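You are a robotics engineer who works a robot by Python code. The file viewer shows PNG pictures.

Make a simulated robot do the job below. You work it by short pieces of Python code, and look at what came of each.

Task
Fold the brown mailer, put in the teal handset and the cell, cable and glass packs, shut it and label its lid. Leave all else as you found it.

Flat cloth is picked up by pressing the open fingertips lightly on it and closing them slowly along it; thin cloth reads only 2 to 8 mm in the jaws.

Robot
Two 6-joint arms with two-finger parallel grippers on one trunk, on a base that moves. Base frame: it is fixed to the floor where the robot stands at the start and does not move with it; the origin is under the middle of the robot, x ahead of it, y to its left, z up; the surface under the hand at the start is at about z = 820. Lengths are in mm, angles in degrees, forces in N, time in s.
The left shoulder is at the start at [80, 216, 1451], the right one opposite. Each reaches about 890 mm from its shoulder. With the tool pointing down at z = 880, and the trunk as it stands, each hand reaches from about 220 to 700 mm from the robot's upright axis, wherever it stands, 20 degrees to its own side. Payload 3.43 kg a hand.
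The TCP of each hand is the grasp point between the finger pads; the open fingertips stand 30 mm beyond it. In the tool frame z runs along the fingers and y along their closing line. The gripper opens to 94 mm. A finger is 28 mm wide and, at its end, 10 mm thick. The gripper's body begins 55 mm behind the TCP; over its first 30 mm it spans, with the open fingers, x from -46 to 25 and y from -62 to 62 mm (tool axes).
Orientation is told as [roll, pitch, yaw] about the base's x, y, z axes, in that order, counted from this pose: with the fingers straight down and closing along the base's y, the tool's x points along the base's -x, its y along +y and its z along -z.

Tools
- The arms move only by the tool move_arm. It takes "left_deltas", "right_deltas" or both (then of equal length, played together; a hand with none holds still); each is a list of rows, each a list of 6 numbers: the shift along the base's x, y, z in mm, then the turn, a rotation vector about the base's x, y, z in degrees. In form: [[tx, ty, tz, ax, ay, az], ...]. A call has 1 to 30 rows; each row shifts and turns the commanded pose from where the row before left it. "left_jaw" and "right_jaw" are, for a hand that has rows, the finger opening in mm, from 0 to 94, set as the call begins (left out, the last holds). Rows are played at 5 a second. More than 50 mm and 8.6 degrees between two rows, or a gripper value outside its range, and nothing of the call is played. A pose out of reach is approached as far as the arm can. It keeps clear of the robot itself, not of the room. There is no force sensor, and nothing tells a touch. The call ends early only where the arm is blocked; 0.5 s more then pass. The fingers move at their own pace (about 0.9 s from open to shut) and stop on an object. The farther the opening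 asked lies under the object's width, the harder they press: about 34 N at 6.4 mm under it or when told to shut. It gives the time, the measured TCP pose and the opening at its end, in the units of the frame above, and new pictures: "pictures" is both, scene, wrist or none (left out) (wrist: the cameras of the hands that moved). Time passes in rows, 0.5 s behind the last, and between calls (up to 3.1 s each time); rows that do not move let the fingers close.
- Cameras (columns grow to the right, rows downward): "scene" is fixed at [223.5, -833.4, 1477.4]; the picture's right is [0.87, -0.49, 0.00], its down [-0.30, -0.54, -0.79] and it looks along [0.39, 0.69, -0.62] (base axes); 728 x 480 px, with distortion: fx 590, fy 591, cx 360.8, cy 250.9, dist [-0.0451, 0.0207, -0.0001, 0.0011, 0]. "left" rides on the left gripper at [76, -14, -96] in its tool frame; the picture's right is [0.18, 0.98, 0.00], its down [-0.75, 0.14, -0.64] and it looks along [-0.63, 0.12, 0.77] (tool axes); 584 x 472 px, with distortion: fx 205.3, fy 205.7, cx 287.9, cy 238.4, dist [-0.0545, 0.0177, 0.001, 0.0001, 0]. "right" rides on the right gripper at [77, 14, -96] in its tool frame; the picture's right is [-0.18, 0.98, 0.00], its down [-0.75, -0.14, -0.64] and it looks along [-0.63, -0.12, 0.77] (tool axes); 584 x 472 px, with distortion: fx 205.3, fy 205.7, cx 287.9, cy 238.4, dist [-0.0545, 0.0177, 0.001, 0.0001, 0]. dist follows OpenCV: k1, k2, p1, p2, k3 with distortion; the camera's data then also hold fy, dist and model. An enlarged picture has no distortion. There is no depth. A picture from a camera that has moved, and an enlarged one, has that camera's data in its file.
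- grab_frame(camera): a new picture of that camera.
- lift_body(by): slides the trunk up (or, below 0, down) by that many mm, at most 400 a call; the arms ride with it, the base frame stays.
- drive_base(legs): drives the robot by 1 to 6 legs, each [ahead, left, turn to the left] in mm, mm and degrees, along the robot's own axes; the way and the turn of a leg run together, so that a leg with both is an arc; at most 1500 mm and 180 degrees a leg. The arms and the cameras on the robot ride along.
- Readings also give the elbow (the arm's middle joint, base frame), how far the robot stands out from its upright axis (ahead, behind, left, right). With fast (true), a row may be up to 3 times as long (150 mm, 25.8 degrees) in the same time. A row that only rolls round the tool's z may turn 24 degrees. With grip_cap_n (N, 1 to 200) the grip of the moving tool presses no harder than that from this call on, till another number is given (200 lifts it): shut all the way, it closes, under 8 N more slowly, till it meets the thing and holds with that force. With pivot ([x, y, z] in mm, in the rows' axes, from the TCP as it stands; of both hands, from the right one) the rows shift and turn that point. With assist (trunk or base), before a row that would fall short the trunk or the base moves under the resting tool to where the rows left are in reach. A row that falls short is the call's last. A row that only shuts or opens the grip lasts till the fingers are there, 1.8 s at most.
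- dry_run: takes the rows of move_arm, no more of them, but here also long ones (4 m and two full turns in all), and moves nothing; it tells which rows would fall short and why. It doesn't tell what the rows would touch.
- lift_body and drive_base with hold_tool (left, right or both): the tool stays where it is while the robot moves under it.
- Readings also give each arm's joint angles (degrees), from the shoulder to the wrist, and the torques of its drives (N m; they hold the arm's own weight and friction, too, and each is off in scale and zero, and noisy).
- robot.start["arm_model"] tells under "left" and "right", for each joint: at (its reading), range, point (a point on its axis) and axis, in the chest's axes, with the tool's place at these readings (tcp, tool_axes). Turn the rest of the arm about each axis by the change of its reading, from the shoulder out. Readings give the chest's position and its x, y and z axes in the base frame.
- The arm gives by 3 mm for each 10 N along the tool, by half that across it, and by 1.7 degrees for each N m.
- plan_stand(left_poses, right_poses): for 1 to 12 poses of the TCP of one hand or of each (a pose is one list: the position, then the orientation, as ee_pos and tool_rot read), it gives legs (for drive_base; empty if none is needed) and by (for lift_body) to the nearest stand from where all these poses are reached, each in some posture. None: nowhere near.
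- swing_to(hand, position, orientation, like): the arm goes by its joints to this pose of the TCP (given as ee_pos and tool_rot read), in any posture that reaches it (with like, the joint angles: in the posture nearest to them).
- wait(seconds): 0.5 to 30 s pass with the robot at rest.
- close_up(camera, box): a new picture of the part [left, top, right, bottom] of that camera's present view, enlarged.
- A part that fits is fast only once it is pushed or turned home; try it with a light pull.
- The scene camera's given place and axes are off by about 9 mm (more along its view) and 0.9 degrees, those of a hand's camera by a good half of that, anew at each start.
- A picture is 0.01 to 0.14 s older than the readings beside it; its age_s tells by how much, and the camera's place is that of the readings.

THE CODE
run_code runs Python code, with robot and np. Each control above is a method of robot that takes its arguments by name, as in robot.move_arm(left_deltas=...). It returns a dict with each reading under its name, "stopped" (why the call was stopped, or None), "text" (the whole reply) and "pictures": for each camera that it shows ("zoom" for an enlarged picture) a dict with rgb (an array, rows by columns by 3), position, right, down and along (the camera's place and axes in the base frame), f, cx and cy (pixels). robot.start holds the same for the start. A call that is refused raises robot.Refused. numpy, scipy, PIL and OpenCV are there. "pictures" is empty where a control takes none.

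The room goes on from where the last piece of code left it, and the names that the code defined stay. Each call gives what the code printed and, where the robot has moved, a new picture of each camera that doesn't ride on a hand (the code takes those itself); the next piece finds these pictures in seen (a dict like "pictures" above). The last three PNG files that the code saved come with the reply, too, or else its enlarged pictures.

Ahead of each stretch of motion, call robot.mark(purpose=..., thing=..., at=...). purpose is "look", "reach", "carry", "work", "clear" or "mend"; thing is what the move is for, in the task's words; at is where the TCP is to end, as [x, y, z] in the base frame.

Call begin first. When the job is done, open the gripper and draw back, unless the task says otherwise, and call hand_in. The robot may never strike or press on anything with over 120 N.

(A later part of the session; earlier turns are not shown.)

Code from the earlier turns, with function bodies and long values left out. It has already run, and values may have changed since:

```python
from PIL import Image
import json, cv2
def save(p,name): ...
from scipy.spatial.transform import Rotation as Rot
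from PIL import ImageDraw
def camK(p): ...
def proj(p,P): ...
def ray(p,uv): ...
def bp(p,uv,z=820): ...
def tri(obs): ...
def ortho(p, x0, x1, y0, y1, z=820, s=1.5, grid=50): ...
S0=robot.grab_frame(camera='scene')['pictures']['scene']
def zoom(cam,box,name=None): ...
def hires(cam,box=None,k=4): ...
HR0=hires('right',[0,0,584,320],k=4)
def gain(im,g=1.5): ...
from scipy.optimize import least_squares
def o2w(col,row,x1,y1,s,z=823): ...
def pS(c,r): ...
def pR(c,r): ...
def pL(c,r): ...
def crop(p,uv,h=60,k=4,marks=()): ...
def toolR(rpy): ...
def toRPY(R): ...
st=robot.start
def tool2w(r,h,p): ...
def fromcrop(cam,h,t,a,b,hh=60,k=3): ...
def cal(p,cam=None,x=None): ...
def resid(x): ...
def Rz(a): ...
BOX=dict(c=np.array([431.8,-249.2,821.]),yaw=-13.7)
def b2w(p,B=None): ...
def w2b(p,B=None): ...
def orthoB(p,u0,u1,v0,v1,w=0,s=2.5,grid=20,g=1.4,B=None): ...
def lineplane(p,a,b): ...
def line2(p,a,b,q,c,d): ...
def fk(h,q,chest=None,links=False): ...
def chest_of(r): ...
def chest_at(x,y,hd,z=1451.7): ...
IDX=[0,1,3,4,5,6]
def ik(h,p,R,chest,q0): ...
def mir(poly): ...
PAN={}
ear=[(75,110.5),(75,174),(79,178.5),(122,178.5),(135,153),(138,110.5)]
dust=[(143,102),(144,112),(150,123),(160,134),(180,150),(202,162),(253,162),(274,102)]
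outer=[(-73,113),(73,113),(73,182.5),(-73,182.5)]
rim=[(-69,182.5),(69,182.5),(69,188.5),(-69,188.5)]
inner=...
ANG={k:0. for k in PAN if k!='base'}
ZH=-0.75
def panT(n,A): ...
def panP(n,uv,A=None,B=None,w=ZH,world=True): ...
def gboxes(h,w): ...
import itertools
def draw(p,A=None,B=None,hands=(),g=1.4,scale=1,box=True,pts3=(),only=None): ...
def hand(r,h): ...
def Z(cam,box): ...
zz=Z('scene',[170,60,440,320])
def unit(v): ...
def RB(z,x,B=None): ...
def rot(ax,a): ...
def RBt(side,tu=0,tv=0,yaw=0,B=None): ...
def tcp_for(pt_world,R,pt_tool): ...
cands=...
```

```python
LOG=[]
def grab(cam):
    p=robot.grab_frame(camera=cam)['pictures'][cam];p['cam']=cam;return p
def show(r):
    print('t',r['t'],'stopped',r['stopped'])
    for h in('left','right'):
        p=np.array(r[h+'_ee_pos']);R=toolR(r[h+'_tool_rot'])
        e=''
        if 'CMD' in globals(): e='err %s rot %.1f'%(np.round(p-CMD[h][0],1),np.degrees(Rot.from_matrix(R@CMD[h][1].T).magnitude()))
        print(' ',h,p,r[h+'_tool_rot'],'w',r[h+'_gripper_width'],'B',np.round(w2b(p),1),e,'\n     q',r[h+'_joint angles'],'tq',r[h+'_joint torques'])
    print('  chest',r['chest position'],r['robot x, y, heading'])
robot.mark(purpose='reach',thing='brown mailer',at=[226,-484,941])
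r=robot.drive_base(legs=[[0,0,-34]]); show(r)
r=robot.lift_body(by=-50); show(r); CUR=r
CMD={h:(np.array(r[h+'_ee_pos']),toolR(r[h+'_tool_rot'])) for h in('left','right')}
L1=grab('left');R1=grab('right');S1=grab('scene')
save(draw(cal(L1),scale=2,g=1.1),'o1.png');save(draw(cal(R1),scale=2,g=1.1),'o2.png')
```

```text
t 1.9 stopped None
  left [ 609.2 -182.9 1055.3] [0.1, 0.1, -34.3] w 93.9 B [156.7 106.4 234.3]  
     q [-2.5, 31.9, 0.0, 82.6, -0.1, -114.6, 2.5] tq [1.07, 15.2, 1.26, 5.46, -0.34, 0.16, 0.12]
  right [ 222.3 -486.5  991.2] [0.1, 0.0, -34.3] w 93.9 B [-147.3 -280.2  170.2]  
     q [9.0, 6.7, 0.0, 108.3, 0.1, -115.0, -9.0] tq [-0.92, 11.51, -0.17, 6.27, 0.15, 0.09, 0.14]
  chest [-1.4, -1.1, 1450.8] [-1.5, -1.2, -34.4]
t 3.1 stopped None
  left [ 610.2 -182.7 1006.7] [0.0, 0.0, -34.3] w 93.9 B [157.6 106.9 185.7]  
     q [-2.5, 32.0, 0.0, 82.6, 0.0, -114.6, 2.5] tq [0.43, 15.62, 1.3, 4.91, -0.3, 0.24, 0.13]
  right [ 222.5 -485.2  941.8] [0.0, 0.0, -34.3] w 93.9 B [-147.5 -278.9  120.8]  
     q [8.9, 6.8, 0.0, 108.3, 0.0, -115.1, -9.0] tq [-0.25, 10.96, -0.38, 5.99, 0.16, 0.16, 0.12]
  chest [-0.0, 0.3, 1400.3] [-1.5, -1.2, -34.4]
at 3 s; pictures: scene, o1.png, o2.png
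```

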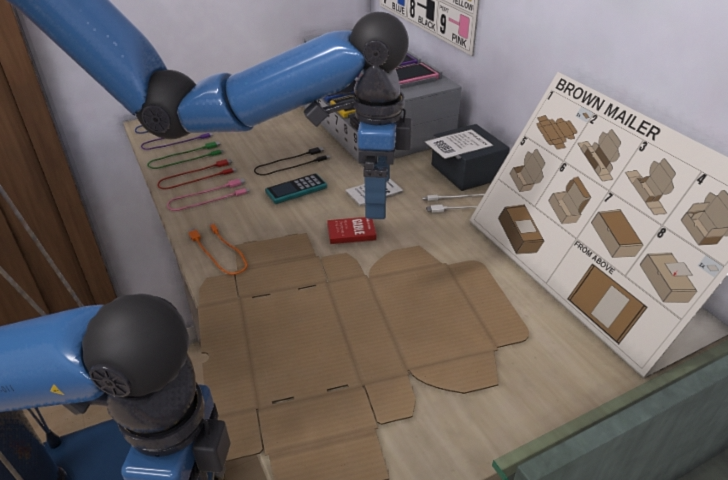

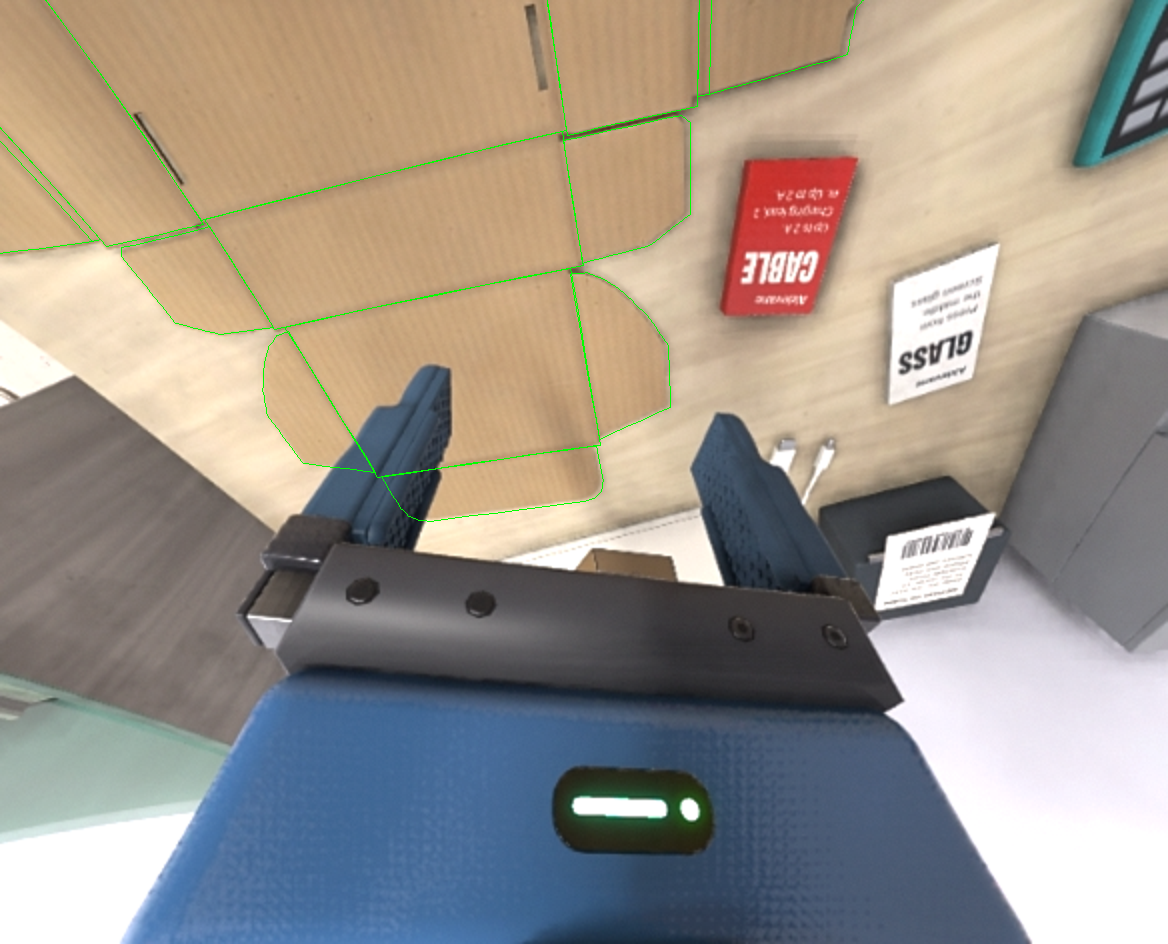

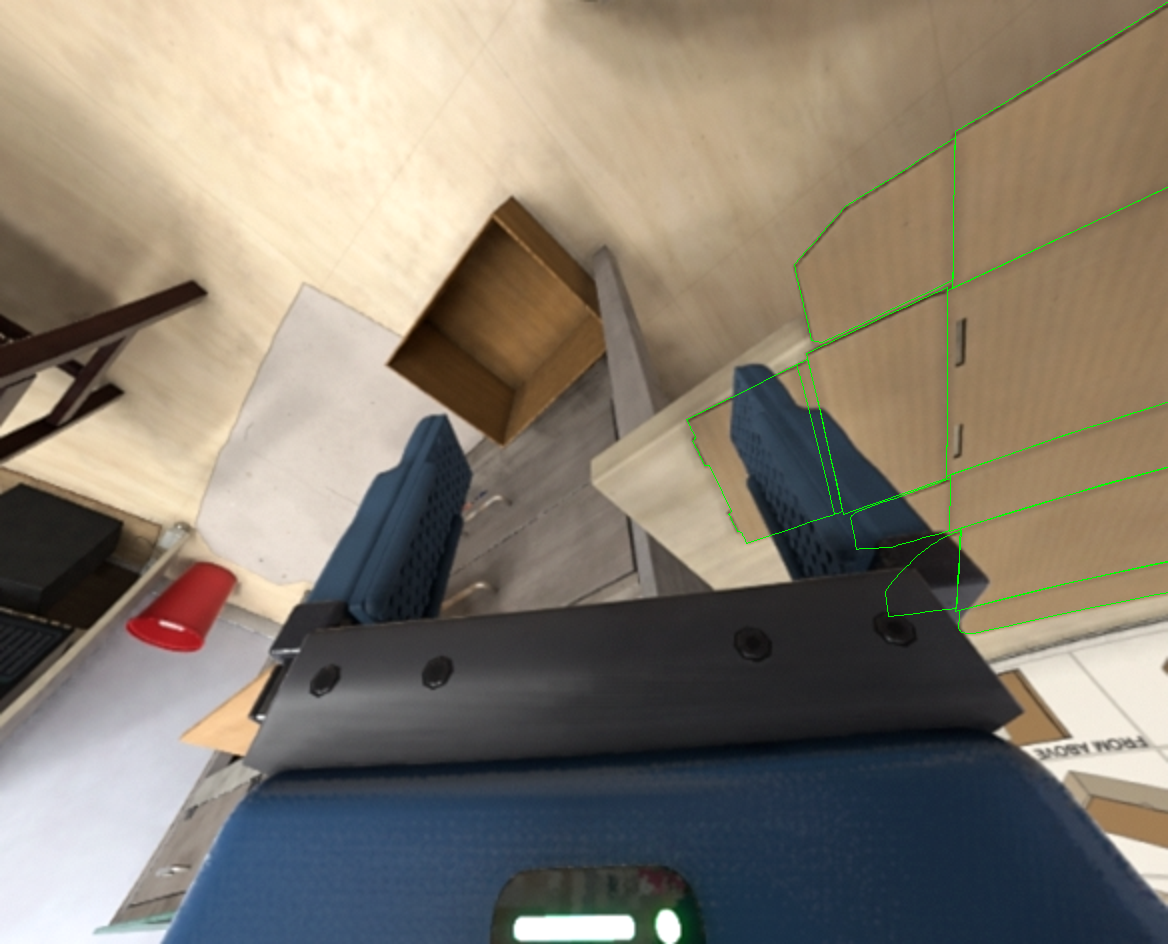

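```python
HL1=hires('left',[250,0,584,330],k=4); HS1=hires('scene',[120,100,520,290],k=4)
from scipy.spatial.transform import Slerp
from scipy.interpolate import PchipInterpolator
def rv(R): return np.degrees(Rot.from_matrix(R).as_rotvec())
def rm(v): return Rot.from_rotvec(np.radians(v)).as_matrix()
def need(keys,v=40,w=7.5):
    return sum(max(np.linalg.norm(b[0]-a[0])/v,np.linalg.norm(rv(b[1]@a[1].T))/w) for a,b in zip(keys,keys[1:]))
def spline(keys,n=None,v=40,w=7.5,ease=True):
    """poses after keys[0], smooth through the keys"""
    s=np.r_[0,np.cumsum([max(np.linalg.norm(b[0]-a[0])/v,np.linalg.norm(rv(b[1]@a[1].T))/w,1e-3) for a,b in zip(keys,keys[1:])])]
    P=PchipInterpolator(s,np.array([k[0] for k in keys]));SL=Slerp(s,Rot.from_matrix([k[1] for k in keys]))
    auto=n is None
    n=n or int(np.ceil(s[-1]))+(1 if ease else 0)
    while True:
        d=np.ones(n)
        if ease and n>2: d[0]=.6;d[-1]=.4
        t=np.minimum(np.cumsum(d)/d.sum()*s[-1],s[-1])
        out=[(P(x),SL(x).as_matrix()) for x in t]
        ok=all(np.linalg.norm(b[0]-a[0])<49 and np.linalg.norm(rv(b[1]@a[1].T))<8.5 for a,b in zip([keys[0]]+out,out))
        if ok or not auto: return out
        n+=1
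def rows_of(h,poses,start=None):
    a=start or CMD[h];o=[]
    for b in poses: o.append([float(x) for x in np.r_[b[0]-a[0],rv(b[1]@a[1].T)]]);a=b
    return o
JAW={'left':94,'right':94}
def pad(l,n,last): return list(l)+[l[-1] if len(l) else last]*(n-len(l))
def go(left=None,right=None,lj=None,rj=None,cap=None,quiet=False,**kw):
    global CUR
    P={h:p for h,p in(('left',left),('right',right)) if p is not None}
    n=max(len(p) for p in P.values());P={h:pad(p,n,CMD[h]) for h,p in P.items()}
    for i in range(0,n,30):
        a=dict(kw)
        for h,p in P.items(): a[h+'_deltas']=rows_of(h,p[i:i+30])
        if i==0:
            if lj is not None: a['left_jaw']=float(lj);JAW['left']=lj
            if rj is not None: a['right_jaw']=float(rj);JAW['right']=rj
            if cap is not None: a['grip_cap_n']=cap
        r=robot.move_arm(**a);CUR=r
        for h,p in P.items(): CMD[h]=p[i:i+30][-1]
        LOG.append((dict(CMD),{k:v for k,v in r.items() if k!='pictures'}))
        if r['stopped']:
            print('STOPPED',r['stopped']);print(r['text']);show(r);raise RuntimeError('stopped')
    if not quiet: show(r)
    return r
from matplotlib.path import Path as MPath
```

```text
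Traceback (most recent call last):
  File "code17", line 47, in <module>
    from matplotlib.path import Path as MPath
ModuleNotFoundError: No module named 'matplotlib'
at 3 s; pictures: 124_zoom.png, 125_zoom.png, 126_zoom.png
```

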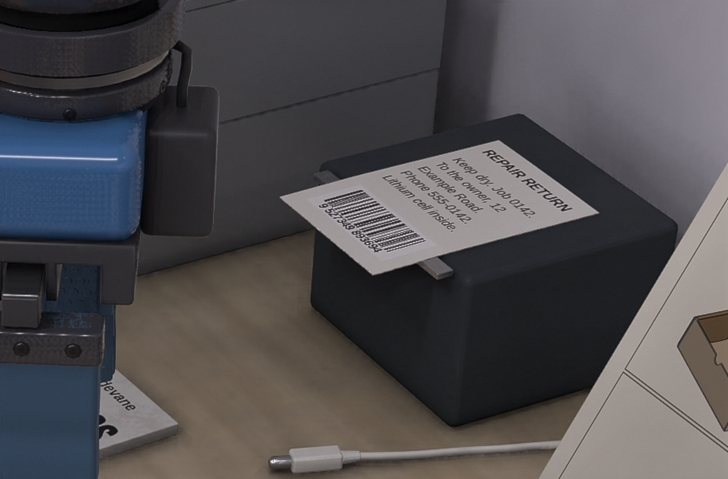

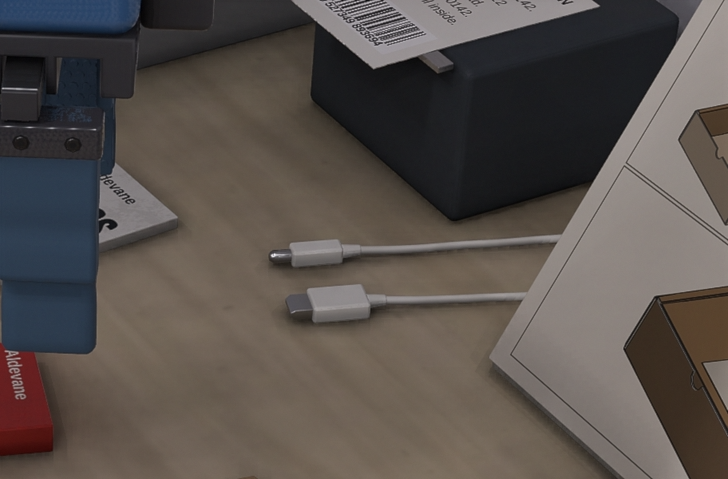

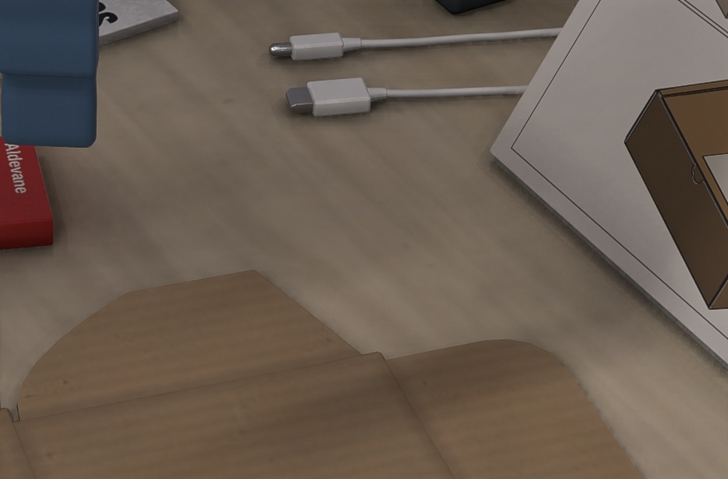

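```python
def polypts(poly,step=4):
    P=np.array(poly,np.float32);lo=P.min(0);hi=P.max(0);o=[]
    for a,b in zip(P,np.roll(P,-1,0)): o+=list(np.linspace(a,b,max(2,int(np.linalg.norm(b-a)/2)),endpoint=False))
    for u in np.arange(lo[0],hi[0],step):
        for v in np.arange(lo[1],hi[1],step):
            if cv2.pointPolygonTest(P,(float(u),float(v)),False)>0:o.append((u,v))
    return np.array(o,float)
PP={n:polypts(PAN[n][3]) for n in PAN}
def sdf(h,pose,w,P):
    q=(P-pose[0])@pose[1];best=(1e9,None)
    for nm,xs,ys,zs in gboxes(h,w):
        if nm=='ball': d=np.linalg.norm(q-[0,0,-205],axis=1)-46
        elif nm=='fl': d=np.maximum(np.linalg.norm(q[:,:2],axis=1)-40,np.abs(q[:,2]+137)-29)
        else:
            lo=np.array([xs[0],ys[0],zs[0]]);hi=np.array([xs[1],ys[1],zs[1]])
            e=np.maximum(lo-q,q-hi);d=np.linalg.norm(np.maximum(e,0),axis=1)+np.minimum(e.max(1),0)
        m=d.min()
        if m<best[0]:best=(m,nm)
    return best
def gpts(h,pose,w,skip=()):
    o=[]
    for nm,xs,ys,zs in gboxes(h,w):
        if nm in skip: continue
        if nm=='ball': g=np.array([unit(x)*46+[0,0,-205] for x in itertools.product((-1,-.4,.4,1),repeat=3)])
        elif nm=='fl': g=np.array([[40*np.cos(a),40*np.sin(a),z] for a in np.arange(0,6.28,.4) for z in(-108,-137,-166)])
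        else: g=np.array(list(itertools.product(*[np.linspace(a,b,max(2,int((b-a)/12)+1)) for a,b in(xs,ys,zs)])))
        o.append(g)
    return np.vstack(o)@pose[1].T+pose[0]
def segd(a,b,P):
    t=np.clip((P-a)@(b-a)/((b-a)@(b-a)),0,1);return np.linalg.norm(P-a-t[:,None]*(b-a),axis=1).min()
ZT=819.5
def env(P):
    d=[]
    e=np.maximum(np.array([400,-2000,0])-P,P-np.array([2000,-612,995]));d.append((np.linalg.norm(np.maximum(e,0),axis=1).min(),'counter'))
    on=(P[:,0]>321+0.04*(P[:,1]+114))&(P[:,1]>-566)
    if on.any(): d.append(((P[on,2]-ZT).min(),'table'))
    bd=(P[:,1]<-120)
    if bd.any(): d.append((((835-P[bd,0])*0.87+(P[bd,2]-ZT)*0.4).min(),'board'))
    return min(d)
def check(left=None,right=None,lw=None,rw=None,angs=None,thr=8,ignore=(),chest=None,every=1,B=None):
    P={'left':left or [],'right':right or []};n=max(len(p) for p in P.values());P={h:pad(p,n,CMD[h]) for h,p in P.items()}
    W={'left':JAW['left'] if lw is None else lw,'right':JAW['right'] if rw is None else rw}
    Q={h:np.array(CUR[h+'_joint angles']) for h in P};ch=chest or chest_of(CUR)
    for i in list(range(0,n-1,every))+[n-1]:
        A=ANG if angs is None else angs[min(i,len(angs)-1)];s='%2d'%i;FA={}
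        PWp={k:panP(k,PP[k],A,B) for k in PAN}
        w={h:(W[h][min(i,len(W[h])-1)] if np.ndim(W[h]) else W[h]) for h in W}
        for h in P:
            Q[h],e=ik(h,*P[h][i],ch,Q[h]);_,_,Lk=fk(h,Q[h],ch,True);FA[h]=(Lk[3],Lk[5])
            s+=' |%s J%s'%(h[0].upper(),np.round(Q[h][IDX]).astype(int))+(' SHORT %.0f'%e if e>1 else '')
            for k in PAN:
                if k in ignore: continue
                d,nm=sdf(h,P[h][i],w[h],PWp[k])
                if d<thr: s+=' %s:%s %.1f'%(k,nm,d)
                d=segd(*FA[h],PWp[k])-52
                if d<thr: s+=' %s:arm %.0f'%(k,d)
            d,nm=env(gpts(h,P[h][i],w[h]))
            if d<thr: s+=' %s %.1f'%(nm,d)
        gl=gpts('left',P['left'][i],w['left']);gr=gpts('right',P['right'][i],w['right'])
        d=min(sdf('right',P['right'][i],w['right'],gl)[0],sdf('left',P['left'][i],w['left'],gr)[0],segd(*FA['right'],gl)-52,segd(*FA['left'],gr)-52,segd(*FA['left'],np.linspace(*FA['right'],12))-104)
        if d<40: s+=' |hands %.0f'%d
        print(s)
def RBl(side,tu=0,tv=0,lean=0,yaw=0,B=None):
    """as RBt, with a lean of the hand's top toward its camera side about the closing line"""
    return RBt(side,tu,tv,yaw,B)@rot([0,1,0],-lean)
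def at(pb,R,pt=(0,0,30),B=None): return (tcp_for(b2w(pb,B),R,pt),R)
RA=RBl((0,1),tu=-20,lean=12); print(w2b(BOX['c']-RA[:,2]*100))
wA=60
def poseA(th,v=34,d=12,back=0):
    t=np.radians(th);n=np.array([-np.sin(t),0,-np.cos(t)])   # outer face normal
    if th<=70: return at(np.array([-71-69*np.cos(t)-back,v,69*np.sin(t)+ZH])+n*.75,RA,(0,-wA/2,30-d))
    a=69-d;return at(np.array([-71-a*np.cos(t)-back,v,a*np.sin(t)+ZH])+n*(.75+3*np.sin(t-np.radians(70))),RA,(0,-wA/2,30))
RH=RBt((-1,0))
holdR=lambda z,u=8,v=-70:at([u,v,z],RH)
pA=poseA(0,back=6)
Lp=spline([CMD['left'],(pA[0]+Rz(BOX['yaw'])@[60,60,130],RBl((0,1),tu=-15,lean=12,yaw=15)),(pA[0]-RA[:,2]*45,RA),pA])
Rp=spline([CMD['right'],at([-40,-130,70],RBt((-1,0),yaw=-5)),holdR(25),holdR(4)],n=len(Lp))
check(Lp,Rp,lw=wA,rw=50)
ths=np.arange(0,121,10)
check([poseA(t) for t in ths],[holdR(0)],lw=wA,rw=50,angs=[dict(ANG,front=t) for t in ths])
```

```text
[-33.45  20.79  91.92]
 0 |L J[  -3   28   89    0 -115   -1] SHORT 2 |R J[   7    7  108    0 -115   -8]
 1 |L J[  -4   22   98   -1 -115   -7] SHORT 5 |R J[   3    7  107    0 -115   -6]
 2 |L J[  -5   17  105   -2 -115  -13] SHORT 4 |R J[   0    8  106    0 -114   -5]
 3 |L J[  -7   13  111   -2 -115  -18] |R J[  -3    9  105    0 -114   -4]
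 4 |L J[  -9    8  117   -2 -113  -22] |R J[  -6   10  103    0 -113   -3]
 5 |L J[ -11    3  122   -2 -110  -26] |R J[  -9   11  101    0 -112   -2]
 6 |L J[ -14   -1  125   -2 -107  -30] |R J[ -12   13   98    0 -111   -1]
 7 |L J[ -17   -6  128   -3 -103  -34] |R J[ -14   14   95    0 -109    0]
 8 |L J[-21 -10 131  -3 -99 -37] |R J[ -16   16   92    0 -108    0]
 9 |L J[-28 -14 130  -6 -95 -35] |R J[ -19   18   88    0 -105    2]
10 |L J[-36 -16 126  -9 -89 -32] |R J[ -21   20   82    0 -102    3]
11 |L J[-41 -16 120 -11 -84 -31] |R J[-23  21  77   0 -99   3]
12 |L J[-40 -15 113 -11 -78 -31] |R J[-23  22  74   0 -95   2]
13 |L J[-39 -14 109 -11 -75 -31] front:tip 5.9 table 6.8 |R J[-23  22  72   0 -93   2] base:tip 4.8 table 5.5
 0 |L J[-38 -13 109 -11 -75 -33] front:tip 0.3 table 6.8 |R J[-23  22  71   0 -93   2] base:tip 0.8 table 1.5
 1 |L J[-38 -13 111 -10 -77 -33] front:tip 0.4 |R J[-23  22  71   0 -93   2] base:tip 0.8 table 1.5
 2 |L J[-37 -13 113 -10 -79 -34] front:tip 0.5 |R J[-23  22  71   0 -93   2] base:tip 0.8 table 1.5
 3 |L J[-37 -12 114 -10 -81 -35] front:tip 0.6 |R J[-23  22  71   0 -93   2] base:tip 0.8 table 1.5
 4 |L J[-35 -11 115  -9 -83 -37] front:tip 0.6 |R J[-23  22  71   0 -93   2] base:tip 0.8 table 1.5
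 5 |L J[-34 -10 116  -9 -84 -38] front:tip 0.7 |R J[-23  22  71   0 -93   2] base:tip 0.8 table 1.5
 6 |L J[-32  -9 116  -8 -85 -40] front:tip 0.7 |R J[-23  22  71   0 -93   2] base:tip 0.8 table 1.5 |hands 39
 7 |L J[-31  -8 116  -8 -86 -42] front:tip 0.7 |R J[-23  22  71   0 -93   2] base:tip 0.8 table 1.5 |hands 34
 8 |L J[-29  -7 116  -7 -86 -43] front:tip 1.3 |R J[-23  22  71   0 -93   2] base:tip 0.8 table 1.5 |hands 34
 9 |L J[-28  -6 115  -6 -86 -45] front:tip 1.7 |R J[-23  22  71   0 -93   2] base:tip 0.8 table 1.5 |hands 34
10 |L J[-27  -5 114  -6 -86 -46] front:tip 1.9 |R J[-23  22  71   0 -93   2] base:tip 0.8 table 1.5 |hands 34
11 |L J[-25  -4 113  -5 -86 -47] front:tip 2.1 |R J[-23  22  71   0 -93   2] base:tip 0.8 table 1.5 |hands 35
12 |L J[-24  -4 111  -5 -85 -48] front:tip 2.0 |R J[-23  22  71   0 -93   2] base:tip 0.8 table 1.5 |hands 32
at 3 s; pictures: none, as the robot has not moved
```

```python
Lp=spline([CMD['left'],(pA[0]+Rz(BOX['yaw'])@[90,55,115],RBl((0,1),tu=-16,lean=10,yaw=40)),(pA[0]-RA[:,2]*50,RA),pA])
Rp=spline([CMD['right'],at([-40,-130,70],RBt((-1,0),yaw=-5)),holdR(25),holdR(4)],n=len(Lp)-2)+[holdR(0),holdR(-3.5)]
check(Lp,Rp,lw=wA,rw=50,every=2)
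print(robot.dry_run(left_deltas=rows_of('left',Lp),right_deltas=rows_of('right',Rp))['text'])
robot.mark(purpose='reach',thing='brown mailer: front wall and base',at=list(map(float,pA[0])))
r=go(Lp,Rp,lj=wA,rj=50)
def snap(cams=('left','right'),scale=2,box=None,A=None,hands=False):
    global V
    V={c:grab(c) for c in cams}
    if box is not None: V['zoom']=Z('scene',box)
    for i,(c,p) in enumerate(V.items()):
        save(draw(cal(p),A,scale=scale,g=1.4 if c in('zoom','scene') else 1.1,hands=[hand(CUR,h) for h in('left','right')] if hands and c in('zoom','scene') else ()),'o%d.png'%(i+1))
snap(box=[150,230,400,480])
```

```text
0 |L J[  -4   27   91   -1 -115    0] |R J[   6    7  108    0 -115   -8]
 2 |L J[ -10   11  111   -4 -111   -7] |R J[  -2    9  105    0 -114   -4]
 4 |L J[ -18   -3  123   -8 -100  -11] |R J[ -10   12  100    0 -111   -1]
 6 |L J[-27 -11 126 -10 -93 -16] |R J[ -16   16   92    0 -108    0]
 8 |L J[-37 -15 125 -12 -89 -21] |R J[ -22   21   79    0 -100    3]
10 |L J[-41 -16 120 -12 -84 -30] |R J[-23  22  72   0 -93   2] base:tip 4.8 table 5.5
12 |L J[-39 -14 109 -11 -75 -31] front:tip 5.9 table 6.8 |R J[-23  22  70   0 -92   2] base:tip -2.8 outR:tip 8.0 table -2.0
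every row is in reach
t 6.7 stopped None
  left [ 319.3 -182.4  845.7] [20.4, -11.1, -108.0] w 60.0 B [-125.1   38.3   24.7] err [-1.1  0.8 -0.6] rot 0.2 
     q [-39.3, -13.6, 0.0, 109.1, -11.1, -75.3, -31.4] tq [0.44, 3.81, 1.27, 5.84, -0.47, 0.49, 0.08]
  right [ 424.2 -318.5  852.9] [-0.1, -0.1, -13.7] w 49.9 B [  9.  -69.1  31.9] err [1.2 0.6 5.4] rot 0.1 
     q [-23.0, 22.1, 0.0, 70.6, 0.0, -92.7, 2.3] tq [-1.08, 11.12, -0.28, 2.89, 0.4, 1.02, 0.15]
  chest [-2.2, -0.4, 1400.4] [-1.5, -1.2, -34.4]
at 7 s; pictures: scene, o1.png, o2.png, o3.png
```

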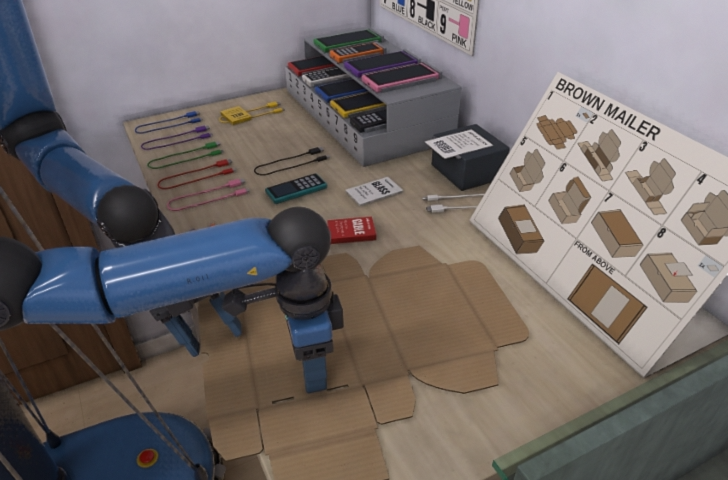

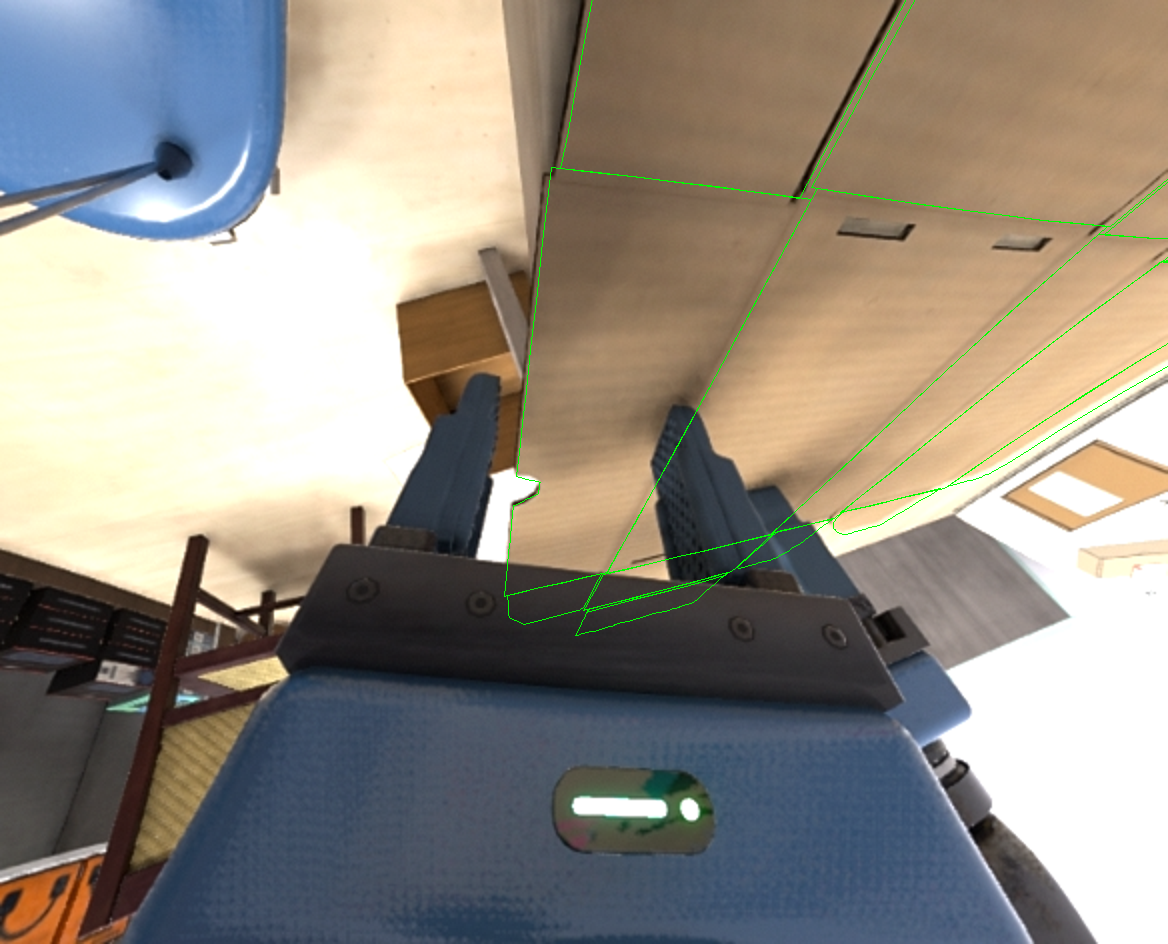

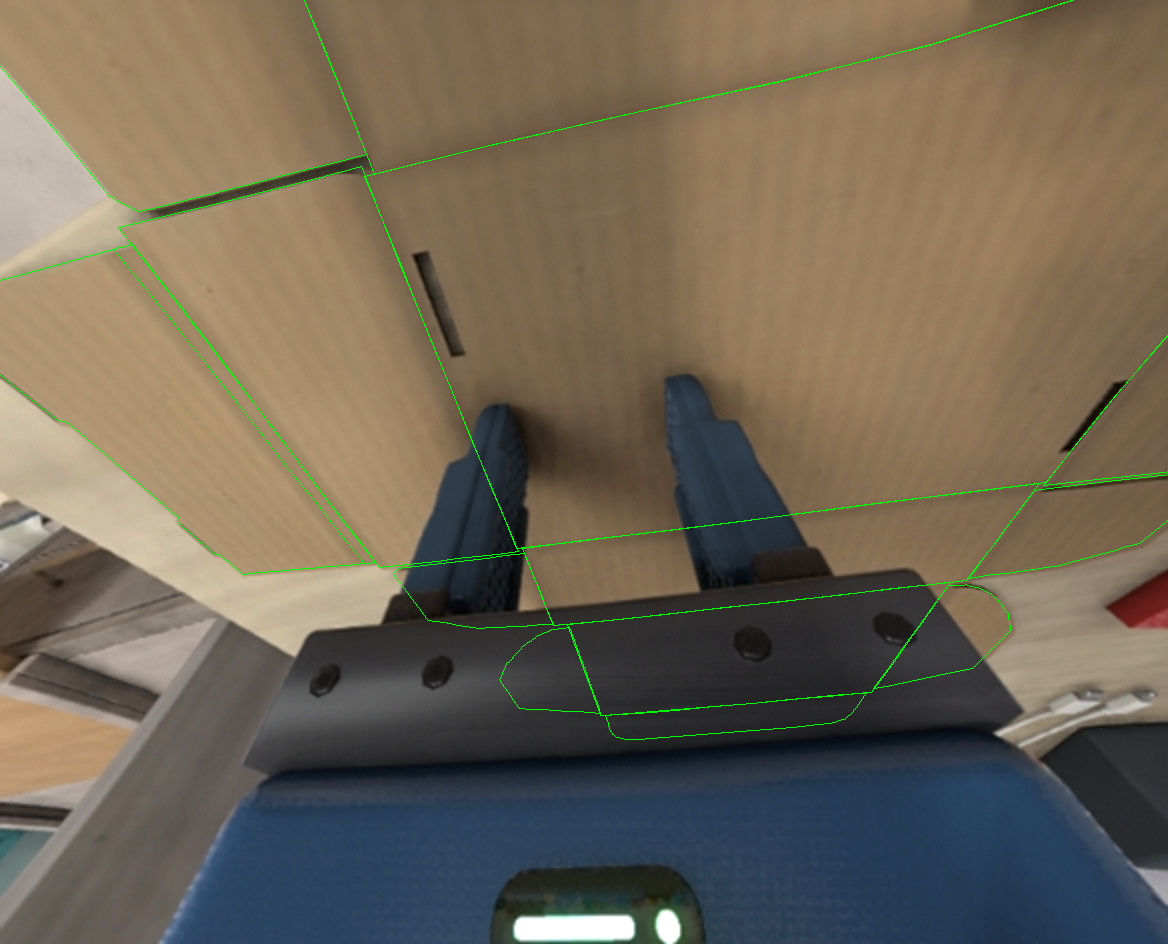

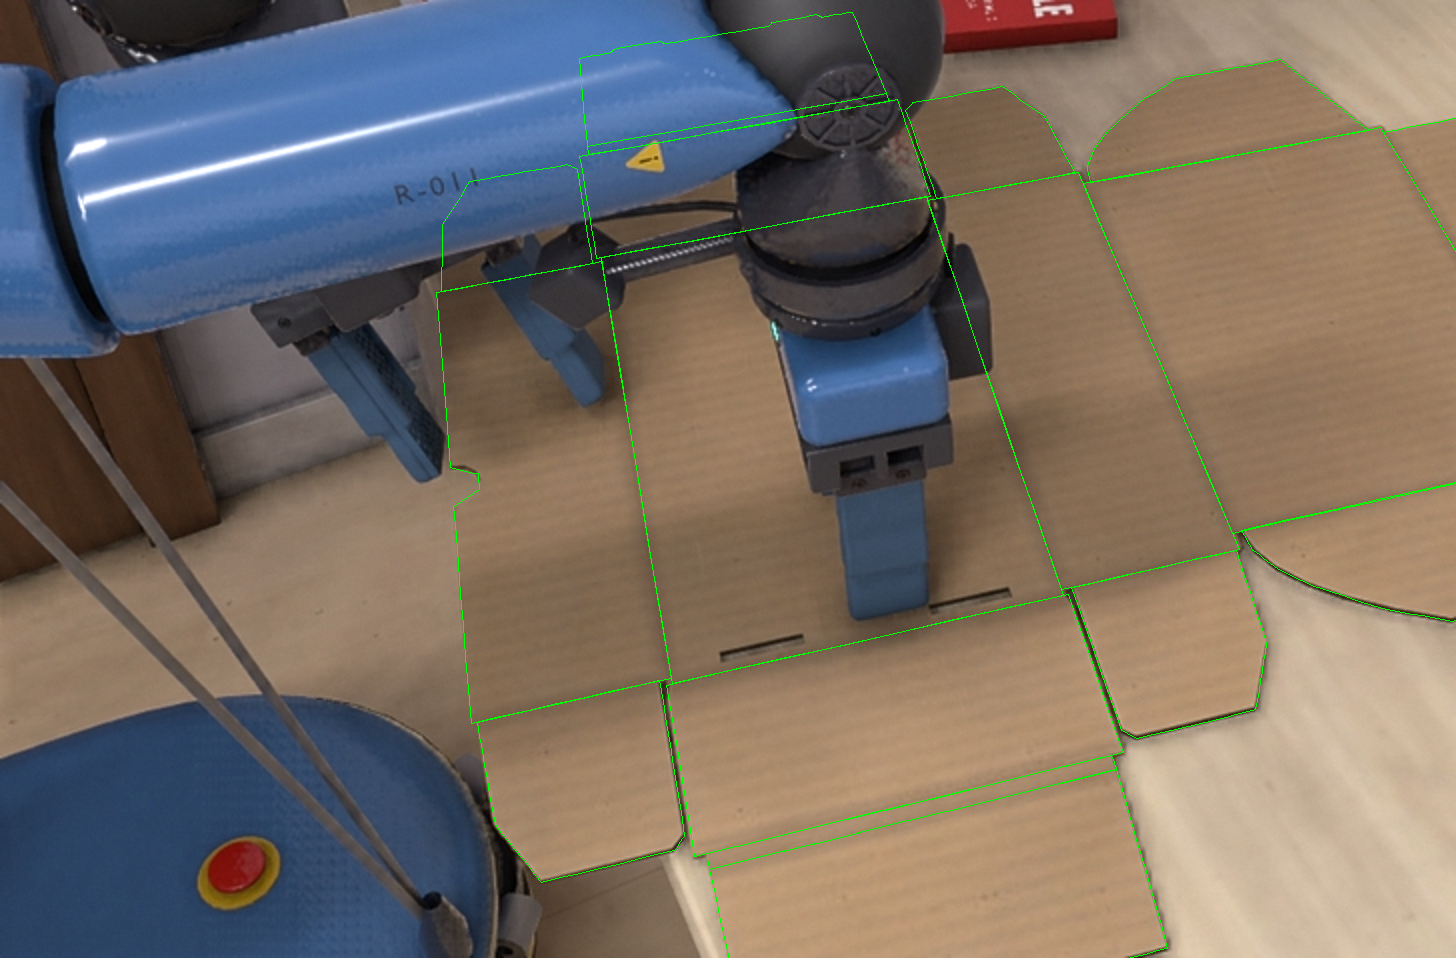

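```python
BOX['c'][2]=821.8
robot.mark(purpose='work',thing='brown mailer: front wall',at=list(map(float,poseA(120)[0])))
r=go([poseA(t) for t in (0,10,24,40,56,72,88,102,113,120)])
ANG['front']=120
snap(box=[150,230,400,480])
```

```text
t 9.1 stopped None
  left [ 414.  -202.6  910.3] [20.1, -11.1, -107.7] w 60.3 B [-28.3  41.1  88.5] err [-1.1  1.1  0.5] rot 0.4 
     q [-24.2, -3.5, 0.0, 111.3, -4.8, -85.5, -47.9] tq [2.16, 6.44, 1.28, 5.88, -1.05, 1.05, -0.02]
  right [ 425.9 -317.6  852.1] [0.0, -0.4, -13.8] w 49.7 B [ 10.5 -67.9  30.3] err [2.9 1.5 4.6] rot 0.4 
     q [-23.0, 22.3, 0.0, 70.4, 0.0, -92.4, 2.5] tq [0.1, 9.03, -0.32, 2.1, 0.01, -0.35, 0.04]
  chest [-1.7, 1.9, 1399.8] [-1.5, -1.2, -34.4]
at 9 s; pictures: scene, o1.png, o2.png, o3.png
```

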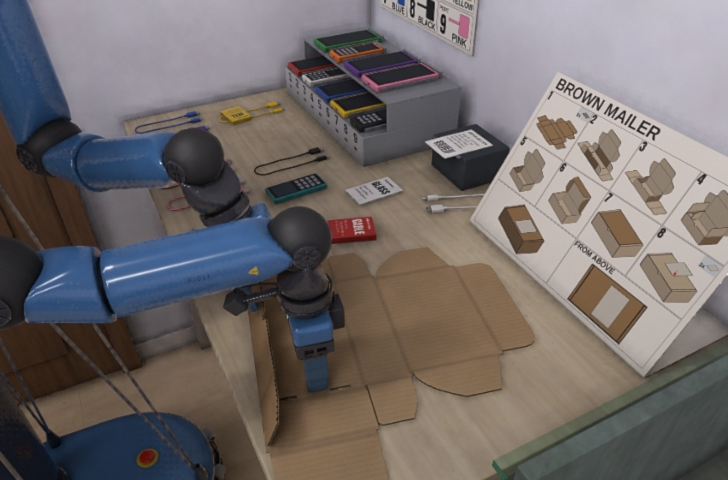

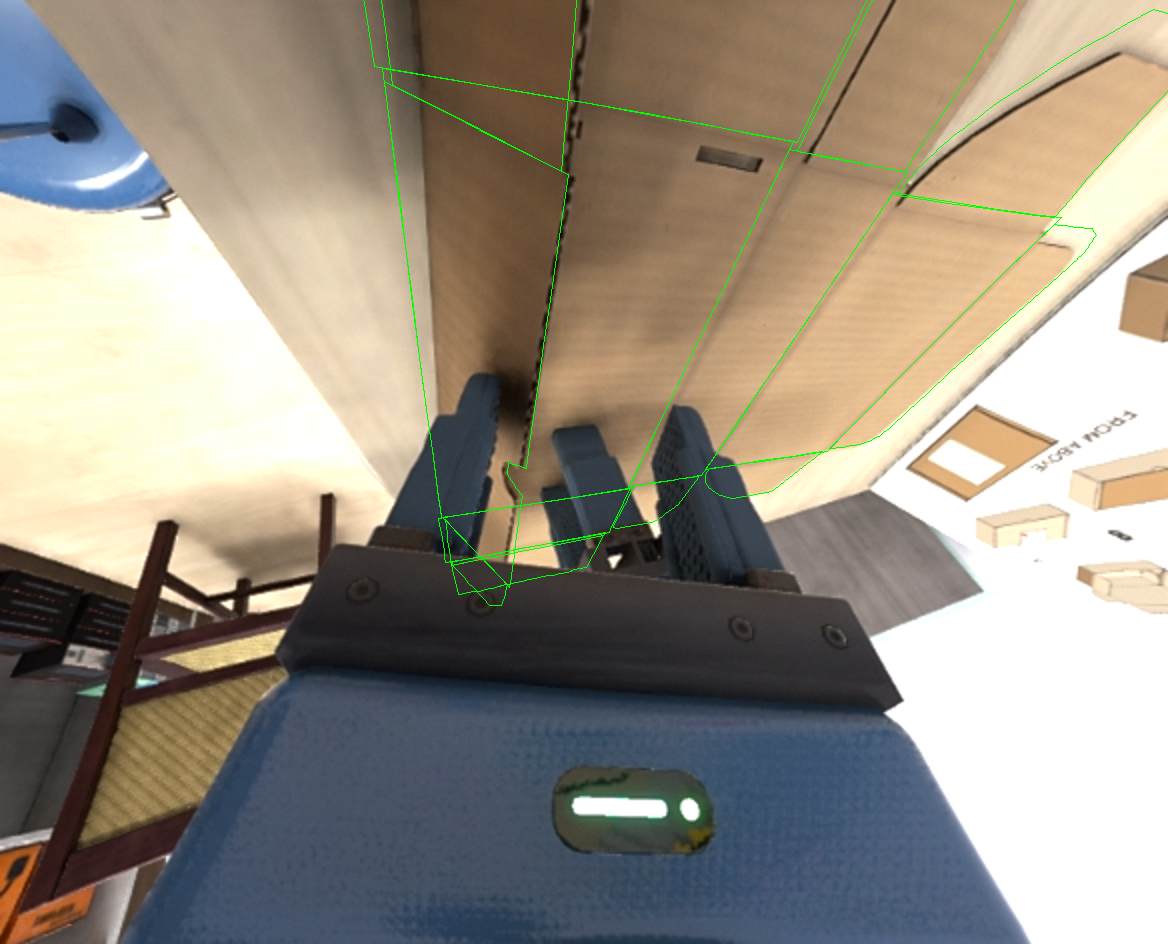

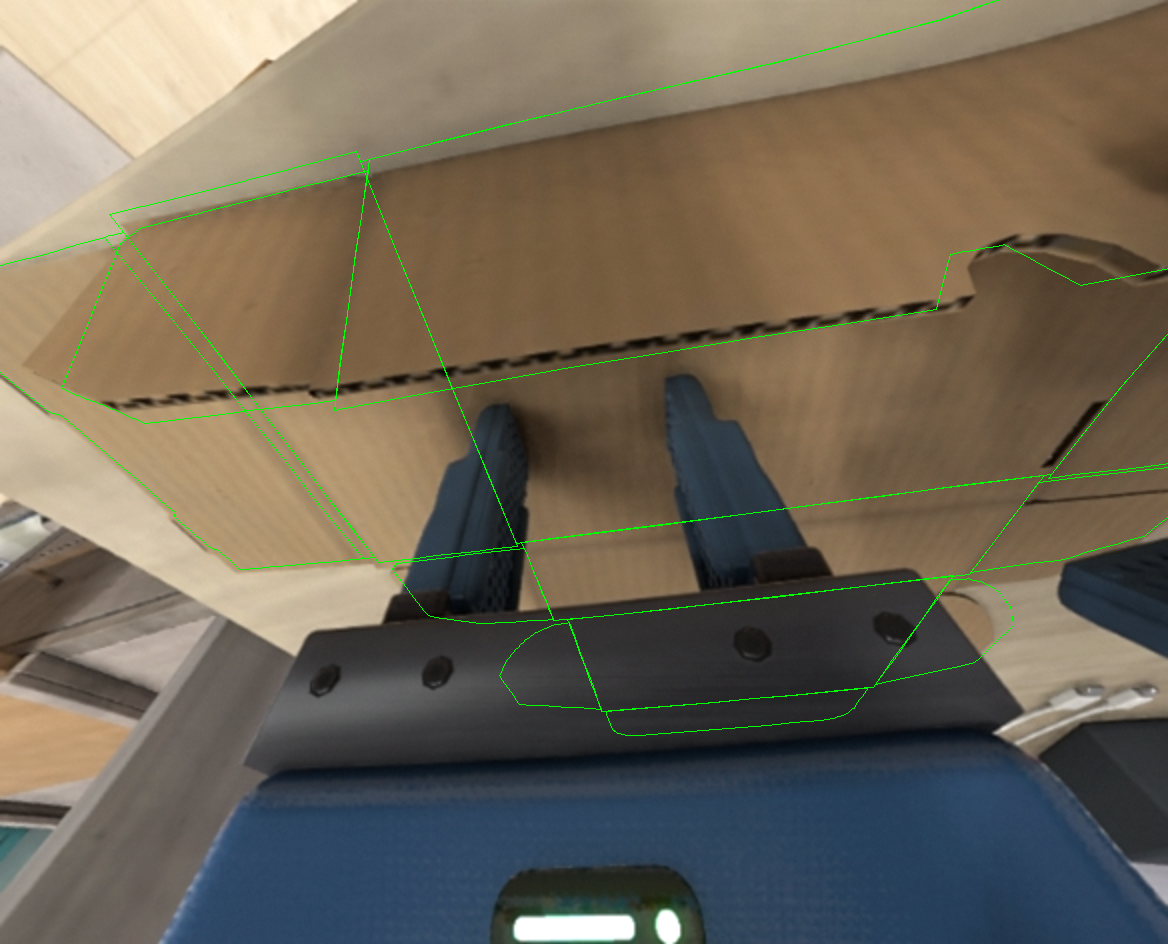

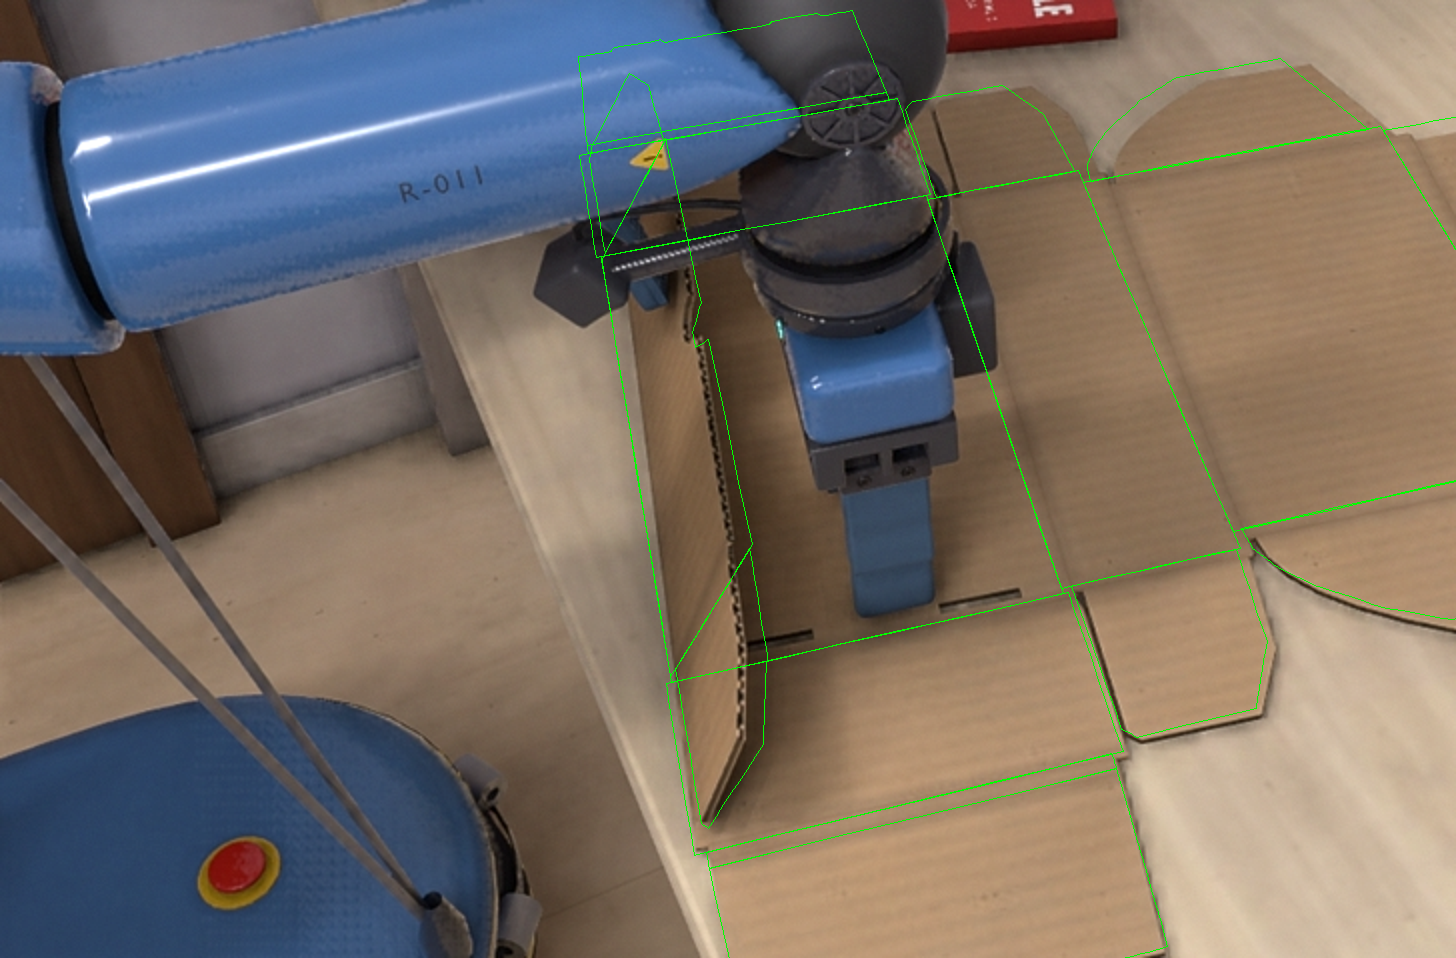

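```python
from scipy import ndimage as ndi
SLOTS=[[(su*23,sv*105),(su*53,sv*105),(su*53,sv*109.3),(su*23,sv*109.3)] for su in(1,-1) for sv in(1,-1)]
def edgesamples(step=5):
    E={}
    for n in PAN:
        o=[];polys=[PAN[n][3]]+(SLOTS if n=='base' else [])
        for poly in polys:
            P=np.array(poly,float)
            for a,b in zip(P,np.roll(P,-1,0)):
                L=np.linalg.norm(b-a)
                if L<8 or (n=='front' and max(abs(a[1]),abs(b[1]))<11): continue
                k=max(1,int(L/step))
                for t in (np.arange(k)+.5)/k: o.append(np.r_[a+(b-a)*t,(b-a)/L])
        E[n]=np.array(o)
    return E
ES=edgesamples()
def occluded(c,P,A,B,r=None):
    occ=np.zeros(len(P),bool);cb=w2b(c,B);Pb=w2b(P,B)
    for n in PAN:
        R,t=panT(n,A);cl=(cb-t)@R;Pl=(Pb-t)@R
        dz=Pl[:,2]-cl[2];s=(ZH-cl[2])/np.where(abs(dz)<1e-9,1e-9,dz)
        X=cl+(Pl-cl)*s[:,None];L=np.linalg.norm(Pl-cl,axis=1)
        m=(s>0)&((1-s)*L>3)&(abs(Pl[:,2]-ZH)>1.2)
        poly=np.array(PAN[n][3],np.float32)
        for i in np.where(m&~occ)[0]:
            if cv2.pointPolygonTest(poly,(float(X[i,0]),float(X[i,1])),False)>0:occ[i]=True
    r=r or CUR
    for h in('left','right'):
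        _,p,R,w=hand(r,h);cl=(c-p)@R;Pl=(P-p)@R;D=Pl-cl;D=np.where(abs(D)<1e-9,1e-9,D)
        for nm,xs,ys,zs in gboxes(h,w):
            lo=np.array([xs[0],ys[0],zs[0]])-2.5;hi=np.array([xs[1],ys[1],zs[1]])+2.5
            if nm in('cam','stalk') and np.linalg.norm(cl)<200: continue
            t1=(lo-cl)/D;t2=(hi-cl)/D;a=np.minimum(t1,t2).max(1);b=np.maximum(t1,t2).min(1)
            occ|=(a<b)&(b>0)&(a<1)
        _,_,Lk=fk(h,r[h+'_joint angles'],chest_of(r),True)
        for q in list(np.linspace(Lk[3],Lk[5],10))+list(np.linspace(Lk[1],Lk[3],10)):
            D=P-c;t=np.clip((D@(q-c))/(D*D).sum(1),0,1)
            if np.linalg.norm(q-c)>75: occ|=np.linalg.norm(c+D*t[:,None]-q,axis=1)<58
    return occ
def fit(views,free,A=None,B=None,pose=True,rad=(10,6,4,2.5,2),panels=None,r=None,setit=True,tilt=False):
    A=dict(ANG if A is None else A);B=dict(B or BOX);B['c']=B['c'].copy()
    G=[]
    for p in views:
        im=np.log(p['rgb'].astype(np.float32)+12);G.append((cal(p),[ndi.gaussian_filter(im[...,k],0.9) for k in range(3)]))
    names=[n for n in (panels or PAN)]
    def unpack(x):
        a=dict(A);b=dict(B)
        for i,n in enumerate(free):
            for m in n.split('+'): a[m]=x[3+i]
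        if pose: b['c']=np.array([x[0],x[1],B['c'][2]]);b['yaw']=x[2]
        return a,b
    def allP(a,b,d=0): return np.vstack([panP(n,ES[n][:,:2]+d*ES[n][:,2:],a,b) for n in names])
    x=np.r_[B['c'][:2],B['yaw'],[A[n.split('+')[0]] for n in free]].astype(float)
    for rd in rad:
        a,b=unpack(x);P=allP(a,b);P2=allP(a,b,1);obs=[]
        for p,ims in G:
            uv=proj(p,P);tg=proj(p,P2)-uv;H,W=ims[0].shape
            dist=np.linalg.norm(P-p['position'],axis=1);ppm=p['f']/dist
            ok=(uv[:,0]>3)&(uv[:,0]<W-4)&(uv[:,1]>3)&(uv[:,1]<H-4)&(np.linalg.norm(tg,axis=1)>0.25*ppm)
            i=np.where(ok)[0];i=i[~occluded(p['position'],P[i],a,b,r)]
            if not len(i): continue
            nr=np.c_[-tg[i,1],tg[i,0]];nr/=np.linalg.norm(nr,axis=1,keepdims=True)
            ss=np.linspace(-1,1,41);off=ss[None]*np.maximum(rd*ppm[i],2)[:,None]
            Q=uv[i,None]+off[...,None]*nr[:,None]
            g=0
            for im in ims:
                g=g+(ndi.map_coordinates(im,[Q[...,1]+nr[:,None,1],Q[...,0]+nr[:,None,0]],order=1,mode='nearest')-ndi.map_coordinates(im,[Q[...,1]-nr[:,None,1],Q[...,0]-nr[:,None,0]],order=1,mode='nearest'))**2
            g=np.sqrt(g);sc=np.minimum(g,0.5)*(1-0.45*ss[None]**2)+0.02*g;k=sc.argmax(1);gm=g[np.arange(len(i)),k]
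            m=(gm>0.07)&(k>0)&(k<40)
            obs.append((p,i[m],Q[np.arange(len(i)),k][m],nr[m],ppm[i][m],np.minimum(gm[m]/0.2,1)))
        x0=x.copy()
        def f(x):
            a,b=unpack(x);P=allP(a,b)
            return np.concatenate([((proj(p,P[i])-q)*n).sum(1)/s*w for p,i,q,n,s,w in obs]+[(x-x0)*0.02])
        s=least_squares(f,x,loss='cauchy',f_scale=max(rd/4,0.8),max_nfev=15);x=s.x
    a,b=unpack(x)
    print('fit c',np.round(b['c'],1),'yaw %.1f'%b['yaw'],{n:round(float(x[3+i]),1) for i,n in enumerate(free)},'med %.2f'%np.median(abs(s.fun)),len(s.fun))
    if setit: ANG.update(a);BOX.update(b)
    return a,b
def redraw(scale=2,hands=False):
    for i,(c,p) in enumerate(V.items()):
        save(draw(cal(p),scale=scale,g=1.4 if c in('zoom','scene') else 1.1,hands=[hand(CUR,h) for h in('left','right')] if hands and c in('zoom','scene') else ()),'o%d.png'%(i+1))
V['zoom']=Z('scene',[180,220,550,480])
BOX['yaw']=-15.5;BOX['c'][:2]+=[7,-1];ANG['front']=110
fit(list(V.values()),['front']);redraw(1.5)
```

```text
fit c [ 437.1 -251.8  821.8] yaw -15.2 {'front': 111.5} med 0.36 1381
at 9 s; pictures: o1.png, o2.png, o3.png
```

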